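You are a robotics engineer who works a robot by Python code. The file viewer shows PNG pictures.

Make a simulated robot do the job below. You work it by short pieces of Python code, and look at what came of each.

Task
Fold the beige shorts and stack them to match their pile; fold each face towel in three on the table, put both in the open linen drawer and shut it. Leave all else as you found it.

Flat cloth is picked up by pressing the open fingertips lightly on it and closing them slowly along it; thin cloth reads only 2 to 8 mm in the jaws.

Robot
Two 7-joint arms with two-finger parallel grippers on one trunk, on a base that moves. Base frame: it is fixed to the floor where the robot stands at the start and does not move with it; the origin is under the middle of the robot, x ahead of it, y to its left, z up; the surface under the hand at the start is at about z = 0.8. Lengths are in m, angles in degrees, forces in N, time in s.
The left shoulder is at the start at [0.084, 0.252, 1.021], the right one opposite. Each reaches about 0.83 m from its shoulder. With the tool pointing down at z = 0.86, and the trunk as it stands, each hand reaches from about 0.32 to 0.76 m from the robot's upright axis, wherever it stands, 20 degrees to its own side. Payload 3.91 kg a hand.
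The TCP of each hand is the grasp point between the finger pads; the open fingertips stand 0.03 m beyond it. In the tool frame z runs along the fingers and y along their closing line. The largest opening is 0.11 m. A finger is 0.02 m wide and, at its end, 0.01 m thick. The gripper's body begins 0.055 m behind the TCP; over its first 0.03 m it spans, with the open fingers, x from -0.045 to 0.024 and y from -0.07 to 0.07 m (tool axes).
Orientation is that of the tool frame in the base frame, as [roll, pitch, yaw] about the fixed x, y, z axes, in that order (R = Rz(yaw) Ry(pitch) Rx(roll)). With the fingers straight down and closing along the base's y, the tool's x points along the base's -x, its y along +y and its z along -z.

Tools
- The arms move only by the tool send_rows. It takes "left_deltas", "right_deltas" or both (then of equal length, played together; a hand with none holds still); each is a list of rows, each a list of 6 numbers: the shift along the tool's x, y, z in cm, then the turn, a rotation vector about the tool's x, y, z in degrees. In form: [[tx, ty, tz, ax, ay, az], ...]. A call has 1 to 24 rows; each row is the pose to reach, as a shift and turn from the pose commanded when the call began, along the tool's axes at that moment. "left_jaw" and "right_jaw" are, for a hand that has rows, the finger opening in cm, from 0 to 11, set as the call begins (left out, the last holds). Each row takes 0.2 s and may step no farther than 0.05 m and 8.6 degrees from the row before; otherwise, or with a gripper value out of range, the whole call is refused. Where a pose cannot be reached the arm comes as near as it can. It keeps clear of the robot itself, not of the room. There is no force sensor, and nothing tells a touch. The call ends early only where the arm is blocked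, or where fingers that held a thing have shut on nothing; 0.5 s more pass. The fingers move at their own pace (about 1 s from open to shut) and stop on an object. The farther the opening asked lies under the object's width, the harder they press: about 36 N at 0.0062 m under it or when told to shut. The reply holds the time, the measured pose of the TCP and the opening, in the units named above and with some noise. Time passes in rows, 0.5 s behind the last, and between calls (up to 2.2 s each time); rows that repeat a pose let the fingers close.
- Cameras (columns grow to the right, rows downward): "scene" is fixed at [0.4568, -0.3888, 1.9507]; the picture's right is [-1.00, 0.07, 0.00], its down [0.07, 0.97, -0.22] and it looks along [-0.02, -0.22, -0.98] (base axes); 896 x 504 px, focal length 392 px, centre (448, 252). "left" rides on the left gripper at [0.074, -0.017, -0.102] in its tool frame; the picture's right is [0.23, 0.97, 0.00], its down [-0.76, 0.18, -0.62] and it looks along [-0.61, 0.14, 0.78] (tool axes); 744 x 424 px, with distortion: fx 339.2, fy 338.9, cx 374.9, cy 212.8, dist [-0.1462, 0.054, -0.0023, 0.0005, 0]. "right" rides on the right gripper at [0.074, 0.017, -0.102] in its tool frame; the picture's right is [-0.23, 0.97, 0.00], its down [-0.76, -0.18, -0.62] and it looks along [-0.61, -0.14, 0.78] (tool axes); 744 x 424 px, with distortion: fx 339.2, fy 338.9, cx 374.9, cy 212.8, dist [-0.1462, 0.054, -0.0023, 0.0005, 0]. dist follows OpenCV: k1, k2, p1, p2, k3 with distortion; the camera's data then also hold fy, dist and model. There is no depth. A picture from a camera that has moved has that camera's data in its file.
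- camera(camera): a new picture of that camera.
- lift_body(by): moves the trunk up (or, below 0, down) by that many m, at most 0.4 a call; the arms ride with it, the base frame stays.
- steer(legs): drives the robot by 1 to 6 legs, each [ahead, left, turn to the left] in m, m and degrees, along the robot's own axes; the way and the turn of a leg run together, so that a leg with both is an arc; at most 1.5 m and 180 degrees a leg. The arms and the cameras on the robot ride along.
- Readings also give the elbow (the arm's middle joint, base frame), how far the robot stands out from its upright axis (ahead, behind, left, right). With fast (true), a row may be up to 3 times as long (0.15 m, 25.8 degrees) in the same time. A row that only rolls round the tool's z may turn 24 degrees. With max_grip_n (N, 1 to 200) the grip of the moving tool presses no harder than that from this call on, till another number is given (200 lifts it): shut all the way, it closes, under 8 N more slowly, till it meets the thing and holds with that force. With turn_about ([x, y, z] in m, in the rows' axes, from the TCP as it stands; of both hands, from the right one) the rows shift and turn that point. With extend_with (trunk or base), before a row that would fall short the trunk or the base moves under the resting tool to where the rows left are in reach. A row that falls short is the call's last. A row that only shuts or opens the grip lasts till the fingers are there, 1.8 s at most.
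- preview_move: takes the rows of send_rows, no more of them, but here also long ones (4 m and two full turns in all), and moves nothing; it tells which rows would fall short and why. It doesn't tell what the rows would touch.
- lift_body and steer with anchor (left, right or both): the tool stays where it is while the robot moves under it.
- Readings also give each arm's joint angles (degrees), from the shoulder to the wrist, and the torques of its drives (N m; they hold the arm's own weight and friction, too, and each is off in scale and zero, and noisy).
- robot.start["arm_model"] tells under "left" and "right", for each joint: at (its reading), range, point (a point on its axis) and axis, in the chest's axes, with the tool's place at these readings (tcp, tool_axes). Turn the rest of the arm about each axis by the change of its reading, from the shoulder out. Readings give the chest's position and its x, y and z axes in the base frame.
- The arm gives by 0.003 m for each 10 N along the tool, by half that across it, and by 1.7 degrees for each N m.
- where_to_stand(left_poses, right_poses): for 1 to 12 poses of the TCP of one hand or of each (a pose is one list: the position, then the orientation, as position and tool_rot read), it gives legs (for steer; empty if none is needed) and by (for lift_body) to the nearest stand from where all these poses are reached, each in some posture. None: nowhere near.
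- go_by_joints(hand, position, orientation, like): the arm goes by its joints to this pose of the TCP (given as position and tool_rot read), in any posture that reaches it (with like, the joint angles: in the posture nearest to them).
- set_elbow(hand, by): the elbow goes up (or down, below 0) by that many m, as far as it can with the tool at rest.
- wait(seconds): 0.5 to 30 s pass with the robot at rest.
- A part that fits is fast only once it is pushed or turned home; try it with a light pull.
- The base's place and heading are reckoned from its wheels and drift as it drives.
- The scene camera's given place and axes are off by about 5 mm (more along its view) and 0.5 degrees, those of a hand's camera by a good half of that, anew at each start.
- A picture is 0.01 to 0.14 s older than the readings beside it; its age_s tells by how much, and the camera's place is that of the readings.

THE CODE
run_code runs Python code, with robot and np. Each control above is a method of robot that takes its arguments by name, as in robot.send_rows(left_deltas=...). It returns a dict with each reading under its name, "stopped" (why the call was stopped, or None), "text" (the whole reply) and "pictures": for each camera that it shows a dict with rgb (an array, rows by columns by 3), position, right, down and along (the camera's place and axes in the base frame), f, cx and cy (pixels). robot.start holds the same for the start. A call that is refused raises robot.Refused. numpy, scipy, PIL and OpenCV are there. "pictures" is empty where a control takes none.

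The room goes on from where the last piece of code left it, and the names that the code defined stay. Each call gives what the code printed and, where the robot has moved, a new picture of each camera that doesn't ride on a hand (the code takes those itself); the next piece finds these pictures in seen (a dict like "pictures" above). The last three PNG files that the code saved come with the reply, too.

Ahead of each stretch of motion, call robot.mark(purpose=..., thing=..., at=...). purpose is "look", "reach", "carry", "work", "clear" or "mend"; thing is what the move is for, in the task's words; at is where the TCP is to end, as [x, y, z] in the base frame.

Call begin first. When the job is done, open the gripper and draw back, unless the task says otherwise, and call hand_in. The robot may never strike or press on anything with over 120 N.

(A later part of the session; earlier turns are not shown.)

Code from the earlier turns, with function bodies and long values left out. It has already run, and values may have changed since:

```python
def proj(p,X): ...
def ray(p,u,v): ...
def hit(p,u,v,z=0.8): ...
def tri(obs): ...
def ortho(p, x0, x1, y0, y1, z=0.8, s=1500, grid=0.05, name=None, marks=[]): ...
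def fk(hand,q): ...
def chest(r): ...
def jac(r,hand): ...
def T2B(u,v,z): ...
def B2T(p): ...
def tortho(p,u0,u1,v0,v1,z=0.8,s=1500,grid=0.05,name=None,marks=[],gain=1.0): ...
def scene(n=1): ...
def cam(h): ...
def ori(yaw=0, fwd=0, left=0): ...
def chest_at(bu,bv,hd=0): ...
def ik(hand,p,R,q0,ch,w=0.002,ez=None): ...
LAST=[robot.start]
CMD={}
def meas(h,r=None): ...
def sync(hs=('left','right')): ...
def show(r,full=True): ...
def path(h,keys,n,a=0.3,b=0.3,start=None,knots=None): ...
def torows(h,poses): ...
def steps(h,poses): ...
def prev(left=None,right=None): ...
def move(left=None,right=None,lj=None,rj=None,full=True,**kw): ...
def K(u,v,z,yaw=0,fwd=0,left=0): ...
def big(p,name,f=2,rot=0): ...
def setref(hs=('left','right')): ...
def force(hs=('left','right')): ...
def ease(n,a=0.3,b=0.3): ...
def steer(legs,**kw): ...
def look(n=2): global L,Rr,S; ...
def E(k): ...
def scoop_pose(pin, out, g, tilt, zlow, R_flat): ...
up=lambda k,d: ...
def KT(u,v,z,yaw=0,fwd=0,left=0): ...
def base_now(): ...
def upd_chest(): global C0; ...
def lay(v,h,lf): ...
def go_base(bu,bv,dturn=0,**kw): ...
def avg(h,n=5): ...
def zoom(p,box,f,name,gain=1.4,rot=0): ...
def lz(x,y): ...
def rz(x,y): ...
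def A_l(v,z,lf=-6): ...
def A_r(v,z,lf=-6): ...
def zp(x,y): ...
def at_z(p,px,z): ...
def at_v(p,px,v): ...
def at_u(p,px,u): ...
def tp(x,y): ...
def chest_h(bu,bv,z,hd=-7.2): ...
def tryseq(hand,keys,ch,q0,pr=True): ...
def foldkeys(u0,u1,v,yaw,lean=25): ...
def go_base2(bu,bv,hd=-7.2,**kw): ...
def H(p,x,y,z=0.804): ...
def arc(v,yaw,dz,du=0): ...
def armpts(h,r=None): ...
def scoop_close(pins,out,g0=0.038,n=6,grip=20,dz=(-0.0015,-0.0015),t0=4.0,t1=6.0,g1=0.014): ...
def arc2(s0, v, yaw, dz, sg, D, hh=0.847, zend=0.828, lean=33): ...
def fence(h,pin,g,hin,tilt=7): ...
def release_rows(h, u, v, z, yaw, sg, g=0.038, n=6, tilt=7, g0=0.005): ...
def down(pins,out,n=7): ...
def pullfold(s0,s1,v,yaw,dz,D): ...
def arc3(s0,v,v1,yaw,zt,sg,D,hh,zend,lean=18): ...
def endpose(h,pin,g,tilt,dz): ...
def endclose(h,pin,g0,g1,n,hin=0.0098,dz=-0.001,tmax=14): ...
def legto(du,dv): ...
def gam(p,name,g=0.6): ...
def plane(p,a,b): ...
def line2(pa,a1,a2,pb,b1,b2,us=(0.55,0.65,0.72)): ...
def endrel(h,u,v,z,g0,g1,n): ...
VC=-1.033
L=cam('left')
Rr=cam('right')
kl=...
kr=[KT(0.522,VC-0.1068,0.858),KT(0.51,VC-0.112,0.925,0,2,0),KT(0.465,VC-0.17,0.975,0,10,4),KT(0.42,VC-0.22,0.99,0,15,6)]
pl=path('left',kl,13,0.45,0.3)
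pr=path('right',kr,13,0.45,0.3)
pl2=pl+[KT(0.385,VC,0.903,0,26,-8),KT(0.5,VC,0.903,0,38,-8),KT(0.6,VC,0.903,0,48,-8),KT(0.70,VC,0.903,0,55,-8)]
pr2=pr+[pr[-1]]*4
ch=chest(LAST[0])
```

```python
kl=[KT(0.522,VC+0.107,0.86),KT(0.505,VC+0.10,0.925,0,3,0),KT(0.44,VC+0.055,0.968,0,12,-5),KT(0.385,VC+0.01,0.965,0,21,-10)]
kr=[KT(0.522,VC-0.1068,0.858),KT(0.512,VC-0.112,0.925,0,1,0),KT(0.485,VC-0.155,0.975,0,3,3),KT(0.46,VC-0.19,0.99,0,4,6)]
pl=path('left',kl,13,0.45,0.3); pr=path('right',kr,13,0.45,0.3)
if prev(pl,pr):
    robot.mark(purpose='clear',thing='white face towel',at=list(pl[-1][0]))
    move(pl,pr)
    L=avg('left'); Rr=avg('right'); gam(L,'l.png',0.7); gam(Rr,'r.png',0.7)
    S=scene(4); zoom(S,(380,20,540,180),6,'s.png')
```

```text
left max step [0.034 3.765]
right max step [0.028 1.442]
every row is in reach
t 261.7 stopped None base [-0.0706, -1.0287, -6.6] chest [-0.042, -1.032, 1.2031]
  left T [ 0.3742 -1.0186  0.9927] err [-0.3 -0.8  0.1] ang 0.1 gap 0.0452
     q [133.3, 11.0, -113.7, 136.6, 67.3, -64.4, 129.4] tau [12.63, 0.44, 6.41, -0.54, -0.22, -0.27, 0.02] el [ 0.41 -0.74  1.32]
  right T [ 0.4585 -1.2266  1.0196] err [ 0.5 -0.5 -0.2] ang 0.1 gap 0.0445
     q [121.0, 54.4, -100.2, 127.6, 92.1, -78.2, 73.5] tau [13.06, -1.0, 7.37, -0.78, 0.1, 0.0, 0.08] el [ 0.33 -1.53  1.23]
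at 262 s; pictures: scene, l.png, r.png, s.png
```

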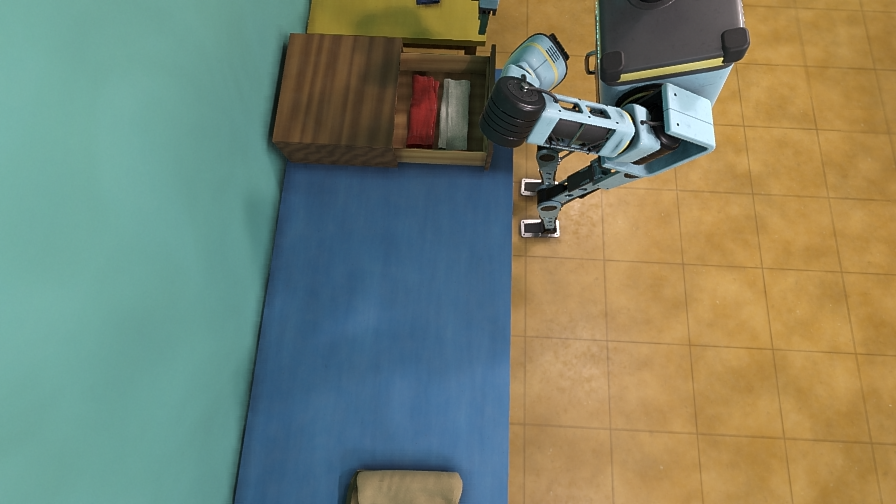

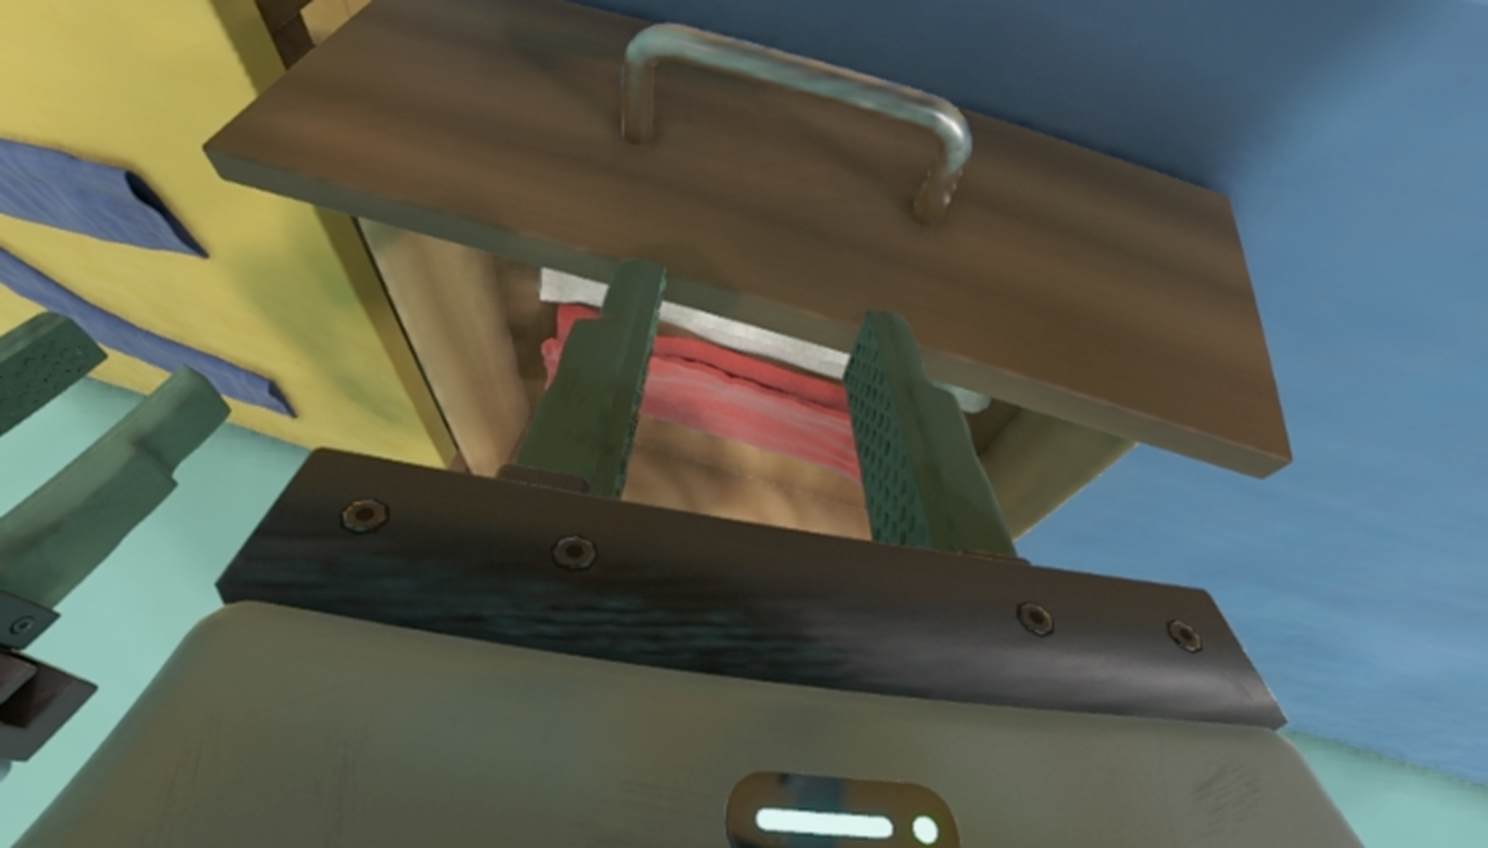

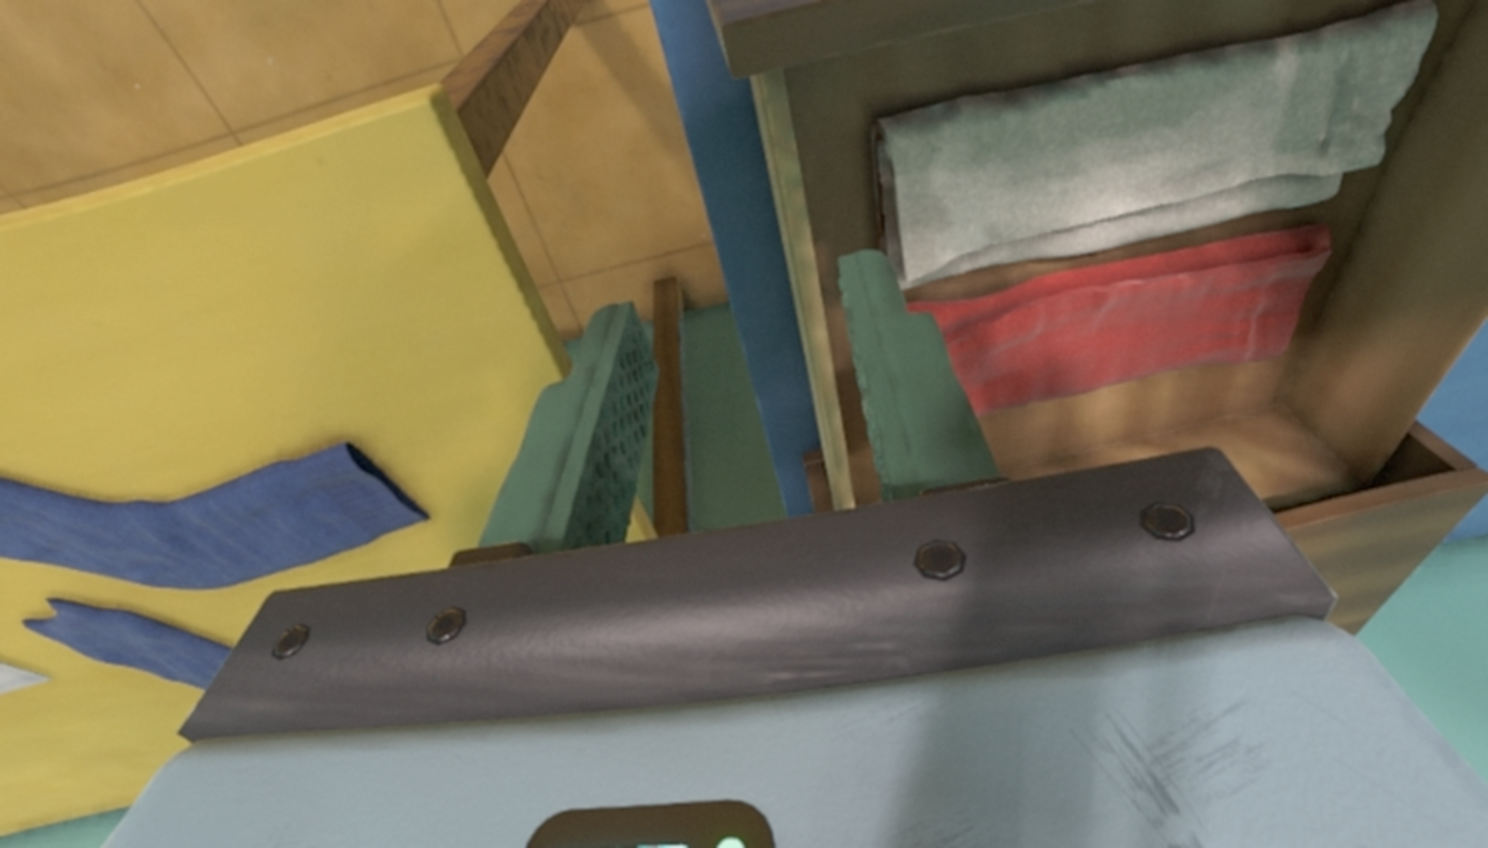

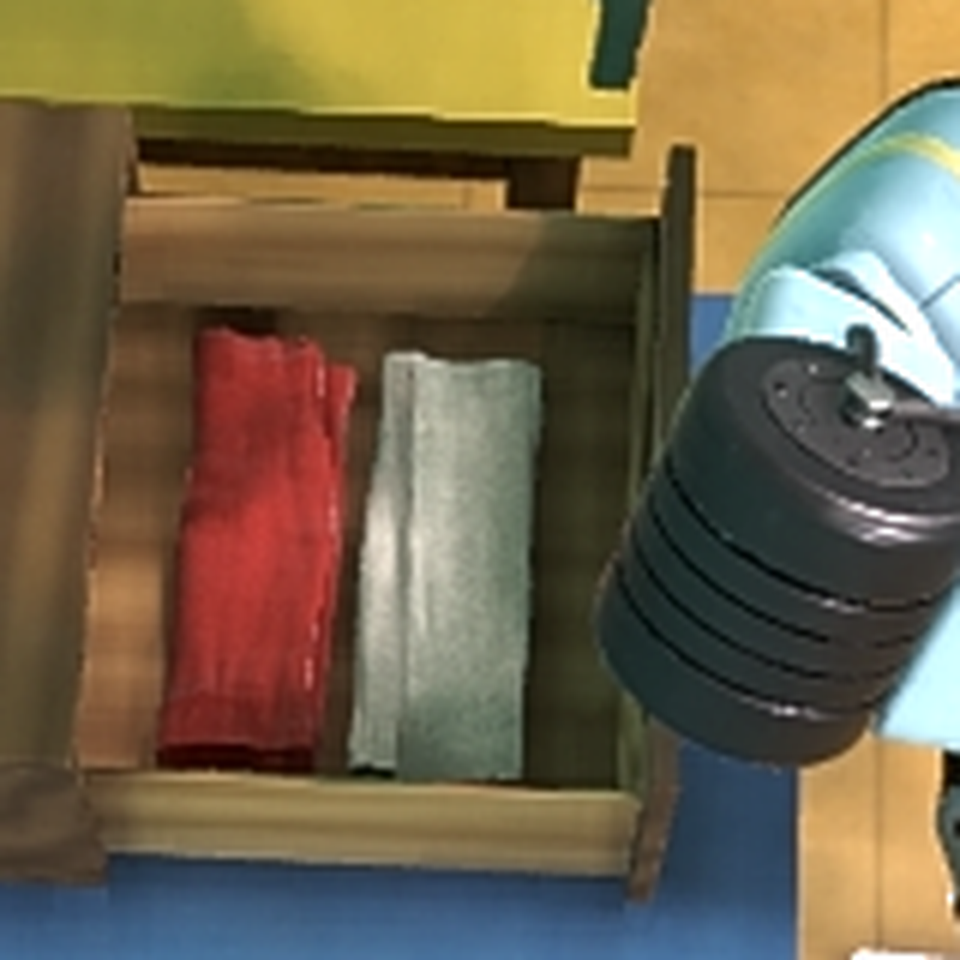

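```python
X,e=tri([(L,205/2,148/2),(Rr,722/2,25/2)]); print('front top right',B2T(X).round(4),e)
X,e=tri([(L,222/2,178/2),(Rr,733/2,77/2)]); print('back top right',B2T(X).round(4),e)
for z in [0.925,0.931,0.937]:
    print(z,H(L,205,148,z),H(L,1290,460,z),H(L,222,178,z),H(L,1262,478,z))
for u in [0.405,0.41]:
    print('posts',at_u(L,(637/2,135/2),u).round(4),at_u(L,(930/2,212/2),u).round(4),'bl',at_u(L,(1228/2,197/2),u).round(4))
tortho(Rr,0.45,0.70,-1.22,-0.86,z=0.833,s=3500,grid=0.05,name='r.png',gain=1.6)
tortho(S,0.38,0.75,-1.25,-0.82,z=0.833,s=2600,grid=0.05,name='s.png',gain=1.3)
```

```text
front top right [ 0.4142 -1.2104  0.93  ] [array([-5., -6.]), array([5.7, 5.9])]
back top right [ 0.4269 -1.211   0.9298] [array([-3.7, -4.8]), array([4.7, 4.7])]
0.925 [ 0.424  -1.2165  0.925 ] [ 0.4201 -0.8474  0.925 ] [ 0.4364 -1.2173  0.925 ] [ 0.4328 -0.8466  0.925 ]
0.931 [ 0.4172 -1.2079  0.931 ] [ 0.4135 -0.8549  0.931 ] [ 0.4291 -1.2086  0.931 ] [ 0.4257 -0.8541  0.931 ]
0.937 [ 0.4105 -1.1993  0.937 ] [ 0.4069 -0.8623  0.937 ] [ 0.4219 -1.2     0.937 ] [ 0.4185 -0.8616  0.937 ]
posts [ 0.405  -1.0778  0.8884] [ 0.405  -0.9823  0.8844] bl [ 0.405  -0.8639  0.817 ]
posts [ 0.41  -1.08   0.882] [ 0.41   -0.981   0.8778] bl [ 0.41   -0.8582  0.808 ]
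at 262 s; pictures: r.png, s.png
```

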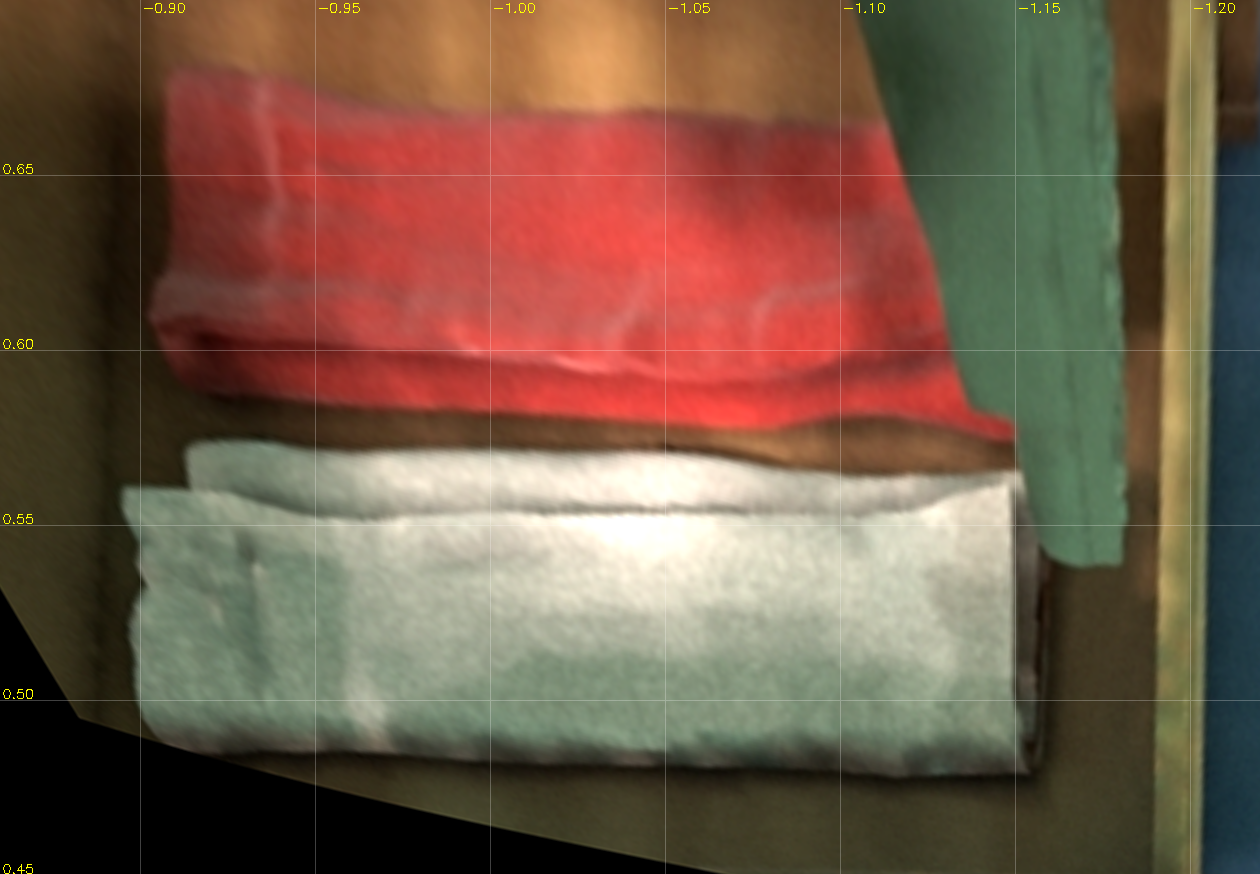

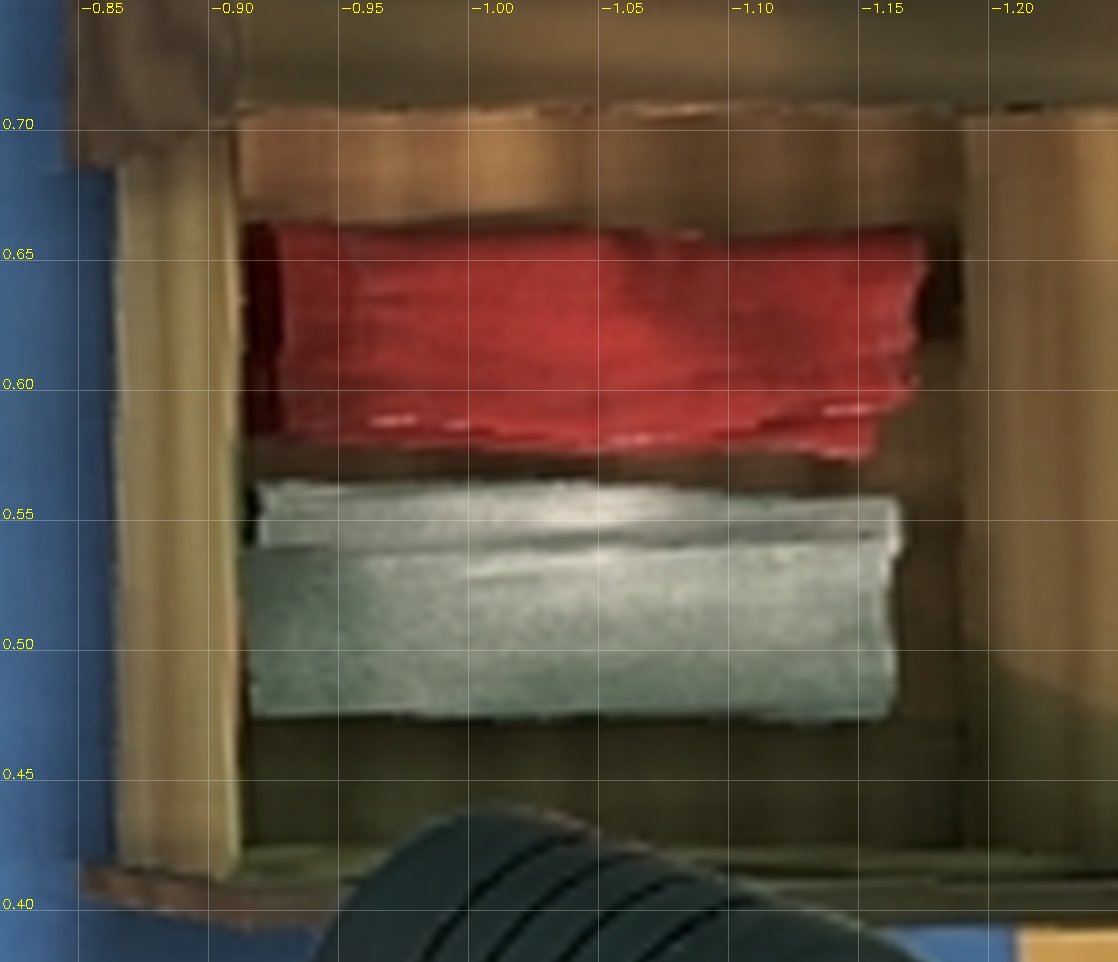

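```python
def PC(u,z,fwd,left,v=-1.031):
    R=ori(0,fwd,left); tip=T2B(u,v,z)+0.008*R[:,0]
    return (tip-0.03*R[:,2],R)
pa=path('left',[PC(0.396,0.935,21,-10),PC(0.403,0.912,22,-10),PC(0.416,0.908,23,-10)],6,0.3,0.0)
pb=path('left',[PC(0.50,0.908,33,-8),PC(0.59,0.908,42,-6),PC(0.673,0.908,50,-4)],15,0.25,0.3,start=pa[-1])
pl=pa+pb
print([B2T(p[0]+0.03*p[1][:,2]-0.008*p[1][:,0]).round(3).tolist() for p in pl])
if prev(pl):
    robot.mark(purpose='work',thing='linen drawer',at=list(pl[-1][0]))
    move(pl,None,lj=0,max_grip_n=200); setref()
    L=avg('left'); Rr=avg('right'); gam(L,'l.png',0.7); gam(Rr,'r.png',0.7)
    S=scene(4); zoom(S,(340,20,500,180),6,'s.png')
```

```text
[[0.393, -1.024, 0.964], [0.394, -1.028, 0.953], [0.396, -1.031, 0.939], [0.398, -1.031, 0.924], [0.403, -1.031, 0.912], [0.416, -1.031, 0.908], [0.419, -1.031, 0.908], [0.428, -1.031, 0.908], [0.443, -1.031, 0.908], [0.465, -1.031, 0.908], [0.488, -1.031, 0.908], [0.511, -1.031, 0.908], [0.535, -1.031, 0.908], [0.559, -1.031, 0.908], [0.583, -1.031, 0.908], [0.607, -1.031, 0.908], [0.63, -1.031, 0.908], [0.649, -1.031, 0.908], [0.662, -1.031, 0.908], [0.67, -1.031, 0.908], [0.673, -1.031, 0.908]]
left max step [0.023 2.801]
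every row is in reach
t 266.2 stopped None base [-0.0706, -1.0287, -6.6] chest [-0.0431, -1.0315, 1.2027]
  left T [ 0.639  -1.0283  0.9205] err [-5.8  1.3 -0.6] ang 0.7 gap 0.0
     q [116.4, 5.1, -125.1, 92.9, 36.7, -60.0, 114.8] tau [20.27, 1.07, 8.13, -5.74, -2.06, -0.5, -0.13] el [ 0.44 -0.77  1.22]
  right T [ 0.4575 -1.226   1.0202] err [-0.4  0.2  0.4] ang 0.1 gap 0.0445
     q [121.1, 54.3, -100.2, 127.6, 92.2, -78.3, 73.5] tau [12.62, -0.48, 7.58, -0.54, 0.07, 0.08, 0.09] el [ 0.33 -1.53  1.23]
at 266 s; pictures: scene, l.png, r.png, s.png
```

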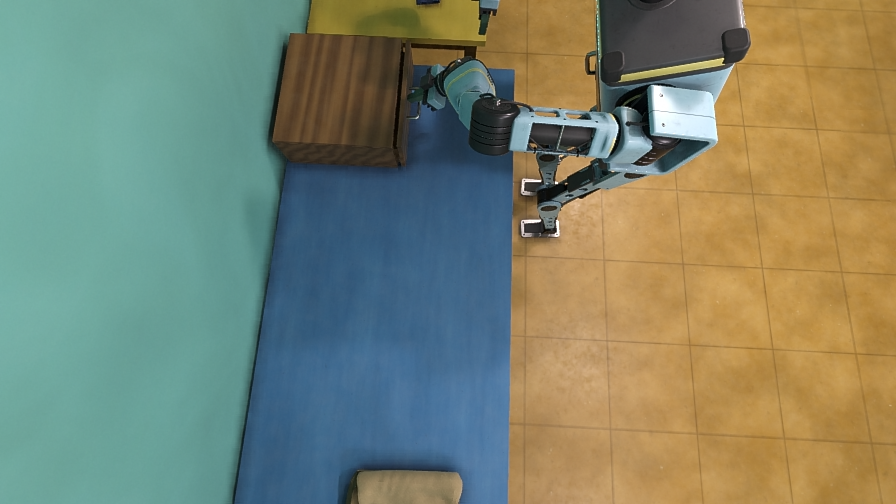

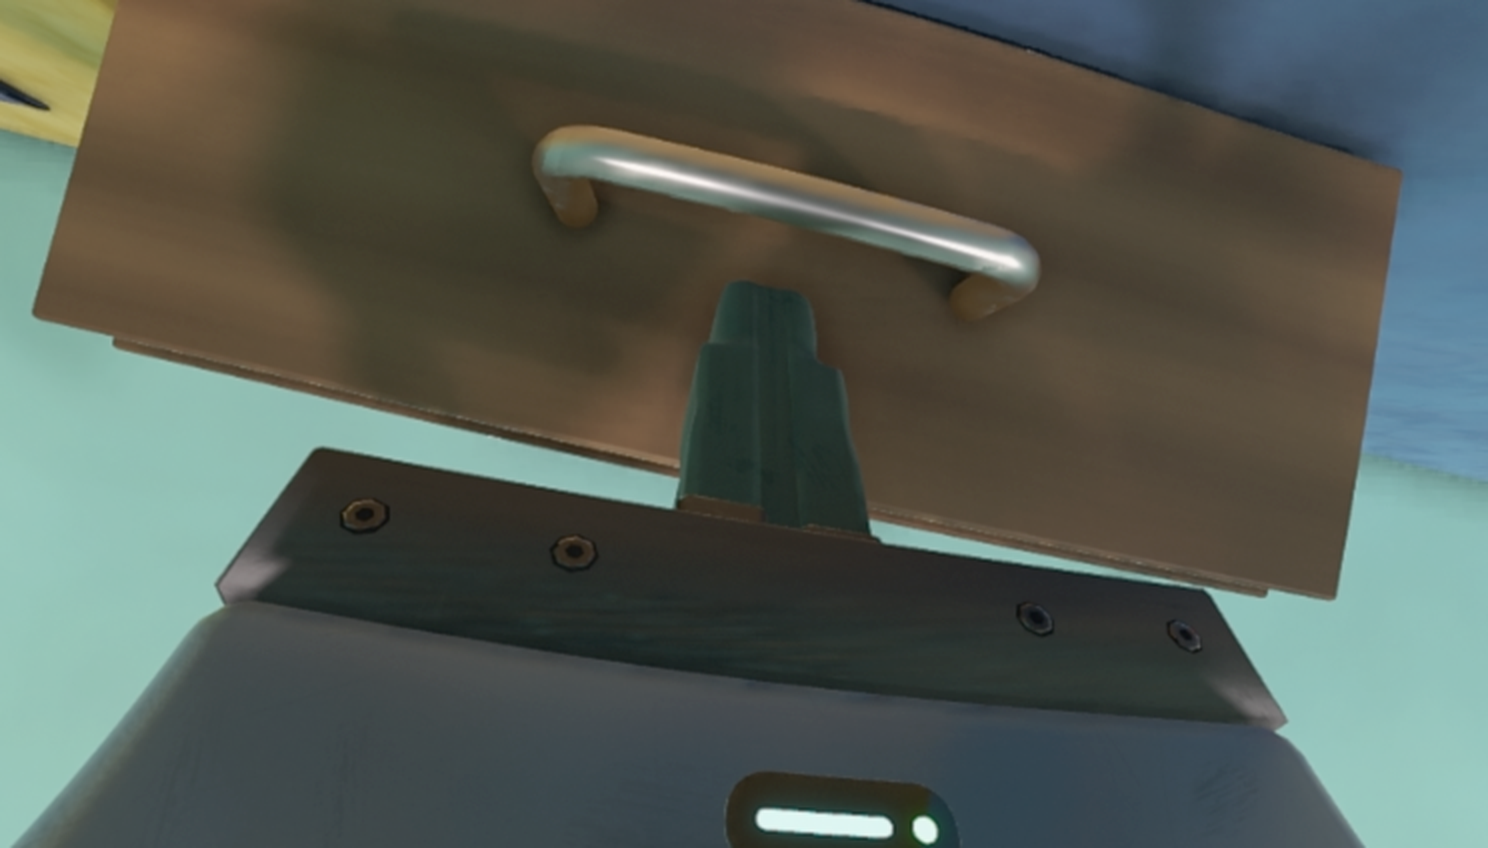

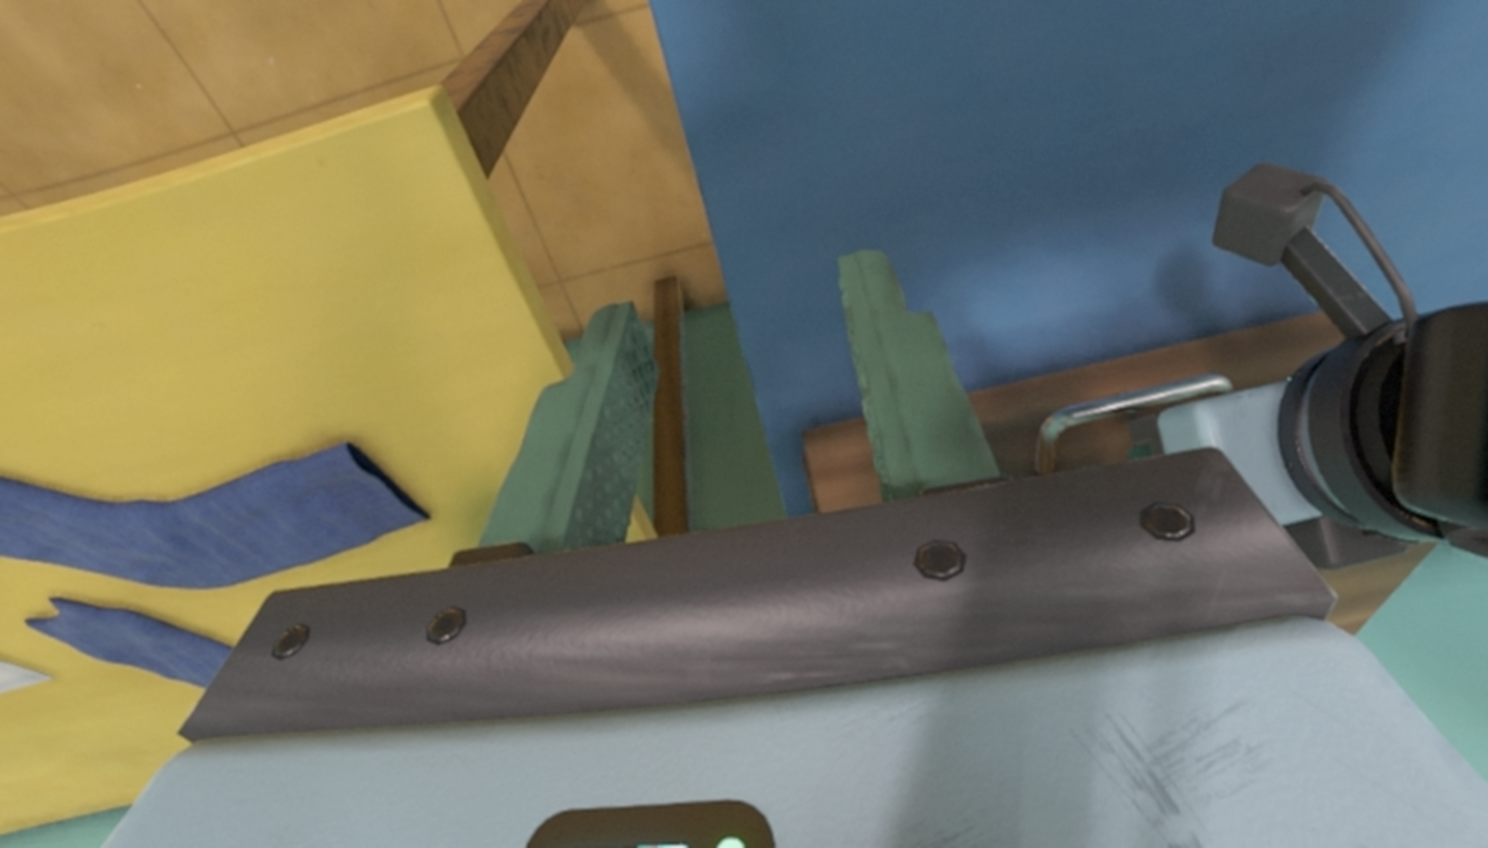

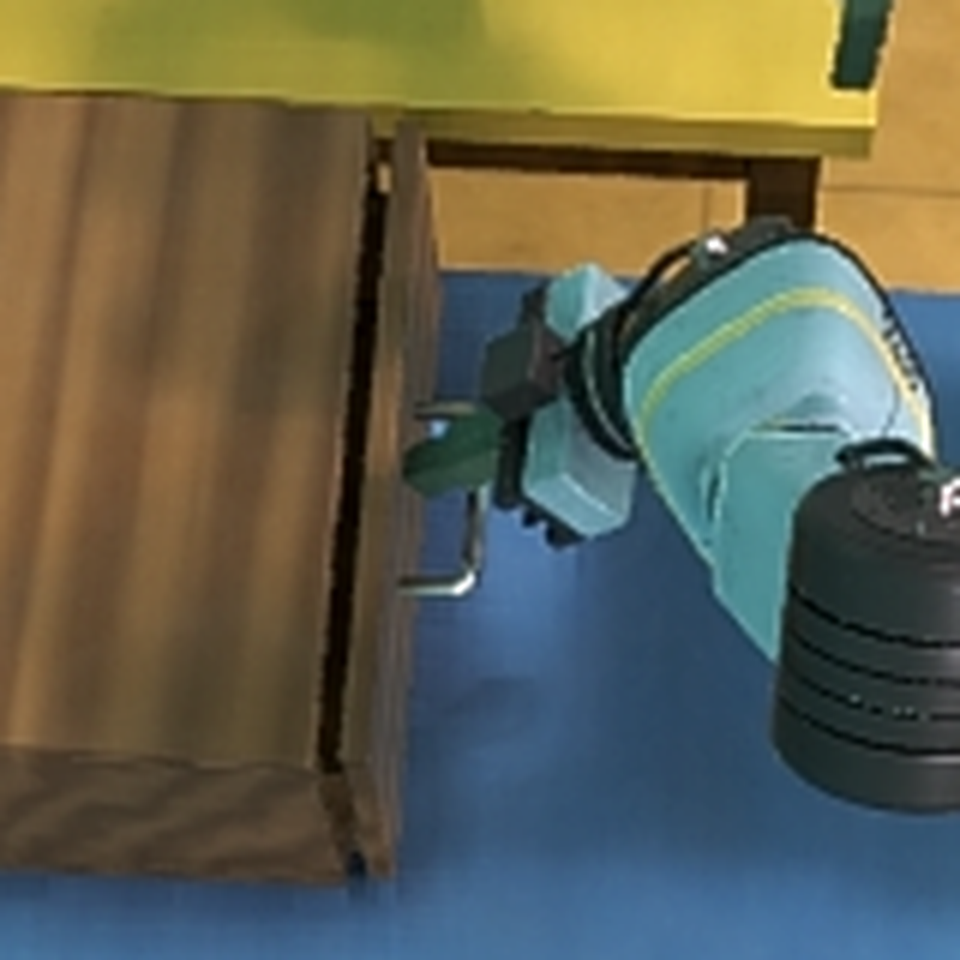

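```python
for u in [0.66,0.665,0.67,0.675]:
    a=at_u(L,(35/2,317/2),u); b=at_u(L,(1335/2,598/2),u); print('panel',u,a.round(4),b.round(4),(b-a)[1].round(4))
for u in [0.685,0.69,0.695,0.70]:
    a=at_u(L,(113/2,347/2),u); b=at_u(L,(1266/2,595/2),u); print('cab',u,a.round(4),b.round(4),(b-a)[1].round(4))
for y in (250,450,700):
    row=S['rgb'][20+y//6].astype(float).sum(1); xs=np.arange(388,412); print(y,row[xs].round().astype(int))
print(at_z(S,(340+347/6,20+450/6),0.934),at_z(S,(340+373/6,20+450/6),0.931))
P,R=meas('left'); print(B2T(P+0.03*R[:,2]-0.008*R[:,0]))
```

```text
panel 0.66 [ 0.66   -1.1849  0.9352] [ 0.66   -0.8672  0.9348] 0.3178
panel 0.665 [ 0.665  -1.1899  0.9353] [ 0.665  -0.8613  0.9349] 0.3286
panel 0.67 [ 0.67   -1.1949  0.9354] [ 0.67   -0.8555  0.935 ] 0.3394
panel 0.675 [ 0.675  -1.1998  0.9355] [ 0.675  -0.8496  0.9351] 0.3502
cab 0.685 [ 0.685  -1.1895  0.9389] [ 0.685  -0.8628  0.9385] 0.3267
cab 0.69 [ 0.69   -1.1939  0.9391] [ 0.69   -0.8577  0.9387] 0.3362
cab 0.695 [ 0.695  -1.1983  0.9393] [ 0.695  -0.8526  0.9389] 0.3457
cab 0.7 [ 0.7    -1.2026  0.9395] [ 0.7    -0.8475  0.9391] 0.3552
250 [153 158 159 163 169 181 188 193 185 176 172 173  80  21  18  27 153 143
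 144 146 154 185 156 182]
450 [206 207 206 197 181 168 158 160 209  93  21  17  33 184 186 185 190 206
 151 101  56  64  74  82]
700 [126 125 128 132 142  68  21  25  27 120 140 123 121 119 138 144 165 147
 162 150 140 146 149 145]
[ 0.685 -1.027  0.934] [ 0.6728 -1.0297  0.931 ]
[ 0.6669 -1.0304  0.907 ]
at 266 s; pictures: none, as the robot has not moved
```

```python
pl=path('left',[PC(0.690,0.908,50,-4)],5,0.3,0.5)
robot.mark(purpose='work',thing='linen drawer',at=list(pl[-1][0]))
move(pl,None); force(('left',))
P,R=meas('left'); print(B2T(P+0.03*R[:,2]-0.008*R[:,0]))
L=avg('left'); gam(L,'l.png',0.7)
S=scene(4); zoom(S,(340,20,500,180),6,'s.png')
for y in (250,450,700):
    row=S['rgb'][20+y//6].astype(float).sum(1); xs=np.arange(388,412); print(y,row[xs].round().astype(int))
```

```text
t 267.3 stopped None base [-0.0708, -1.0286, -6.6] chest [-0.0453, -1.0305, 1.2029]
  left T [ 0.649  -1.0284  0.9203] err [-12.8   2.2  -0.8] ang 1.1 gap 0.0
     q [115.9, 4.9, -124.7, 90.0, 38.0, -58.2, 112.5] tau [23.83, 2.22, 9.38, -10.58, -3.63, -0.26, -0.16] el [ 0.44 -0.77  1.21]
  right T [ 0.4555 -1.2255  1.0208] err [-2.3  1.   1. ] ang 0.2 gap 0.0445
     q [121.1, 54.3, -100.2, 127.6, 92.2, -78.3, 73.5] tau [13.41, -0.3, 7.6, -0.69, 0.08, 0.1, 0.11] el [ 0.33 -1.53  1.23]
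force on tool {'left': array([-15.7,   5.6,   1.8])}
[ 0.6768 -1.0304  0.9066]
250 [151 156 160 163 170 180 187 191 184 174 164 173  78 151 140 144 145 164
 191 164 189 175 267 251]
450 [206 204 204 195 180 167 157 153 185  89 184 168 166 193 136 119  88  78
  91  86  91 106 102 108]
700 [126 124 128 127 130  58 127 130 120 121 130 137 145 162 139 159 147 151
 157 157 157 158 155 155]
at 267 s; pictures: scene, l.png, s.png
```

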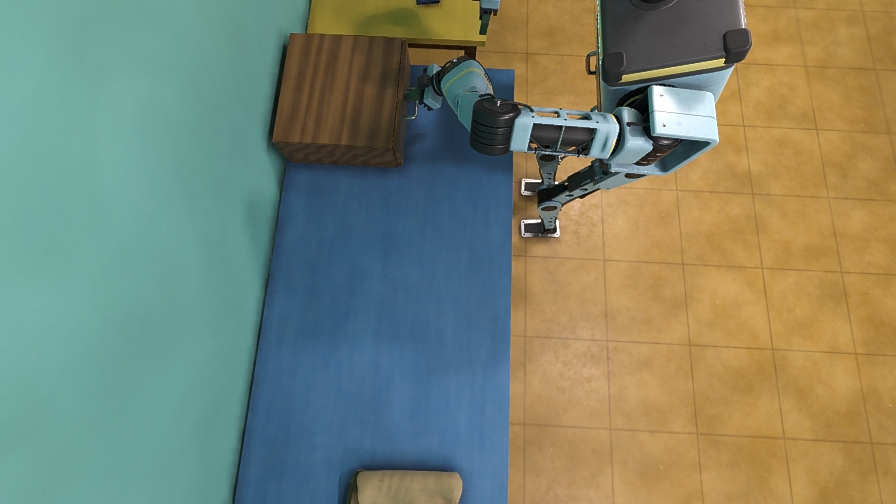

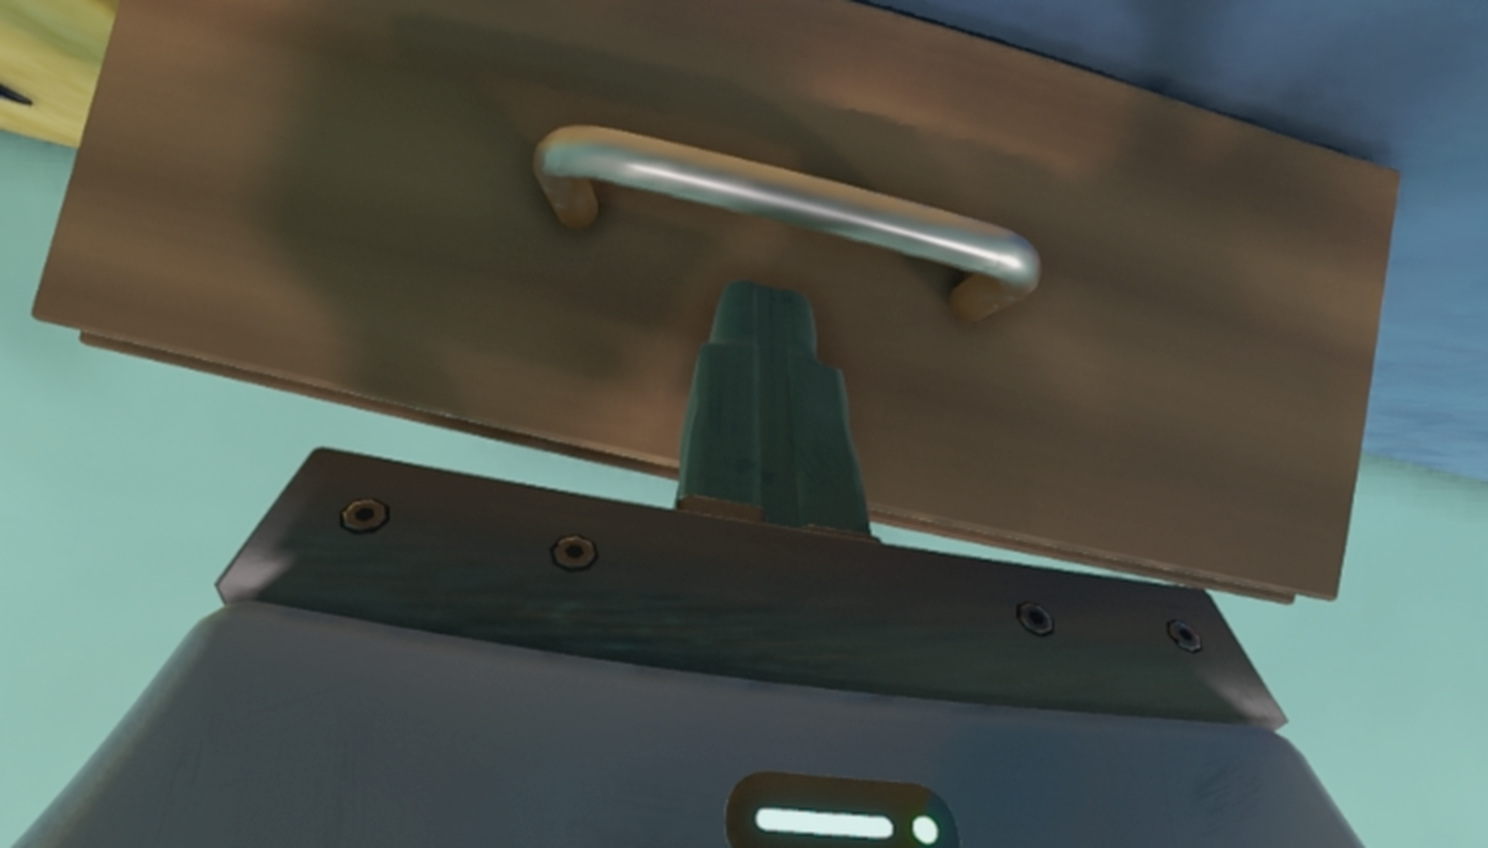

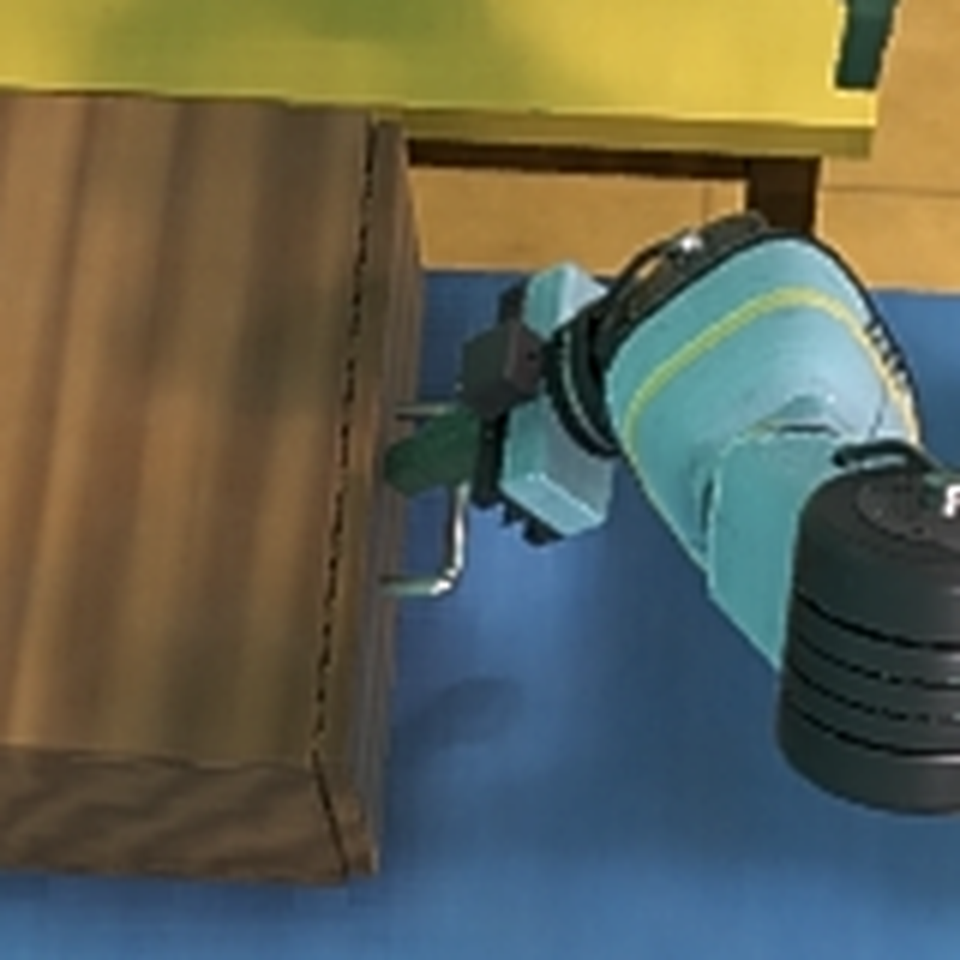

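```python
pl=path('left',[PC(0.635,0.925,48,-4),PC(0.56,0.965,36,-6,v=-0.99),PC(0.49,0.99,20,-8,v=-0.90)],10,0.25,0.4)
if prev(pl):
    robot.mark(purpose='clear',thing='linen drawer',at=list(pl[-1][0]))
    move(pl,None,lj=6,max_grip_n=22)
    L=avg('left'); Rr=avg('right'); gam(L,'l.png',0.7)
    S=scene(4); zoom(S,(260,20,520,190),6,'s.png'); big(S,'r.png')
    for y in (250,450,700):
        row=S['rgb'][20+y//6].astype(float).sum(1); xs=np.arange(388,412); print(y,row[xs].round().astype(int))
```

```text
left max step [0.04  5.269]
every row is in reach
t 269.8 stopped None base [-0.0706, -1.0288, -6.6] chest [-0.0421, -1.032, 1.2032]
  left T [ 0.4728 -0.896   1.0162] err [ 0.5 -0.2  1. ] ang 0.4 gap 0.0598
     q [137.6, 37.8, -120.9, 131.4, 75.6, -58.1, 94.5] tau [12.86, -2.46, 6.8, -1.51, -0.33, -0.02, 0.03] el [ 0.35 -0.59  1.31]
  right T [ 0.4586 -1.2265  1.0203] err [ 0.7 -0.4  0.5] ang 0.1 gap 0.0445
     q [121.1, 54.3, -100.2, 127.5, 92.2, -78.3, 73.5] tau [12.33, -0.2, 6.78, -0.83, -0.04, 0.17, 0.08] el [ 0.33 -1.53  1.23]
250 [150 156 159 161 167 178 187 193 184 176 167 174  81 158 146 151 156 178
 199 167 198 184 266 254]
450 [208 209 207 197 185 172 163 156 189  92 198 185 177 198 212 177 168 187
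 152 184 159 171 181 169]
700 [124 128 130 132 130  59 132 132 123 121 137 171 186 226 191 232 194 180
 194 198 200 205 208 212]
at 270 s; pictures: scene, l.png, s.png, r.png
```

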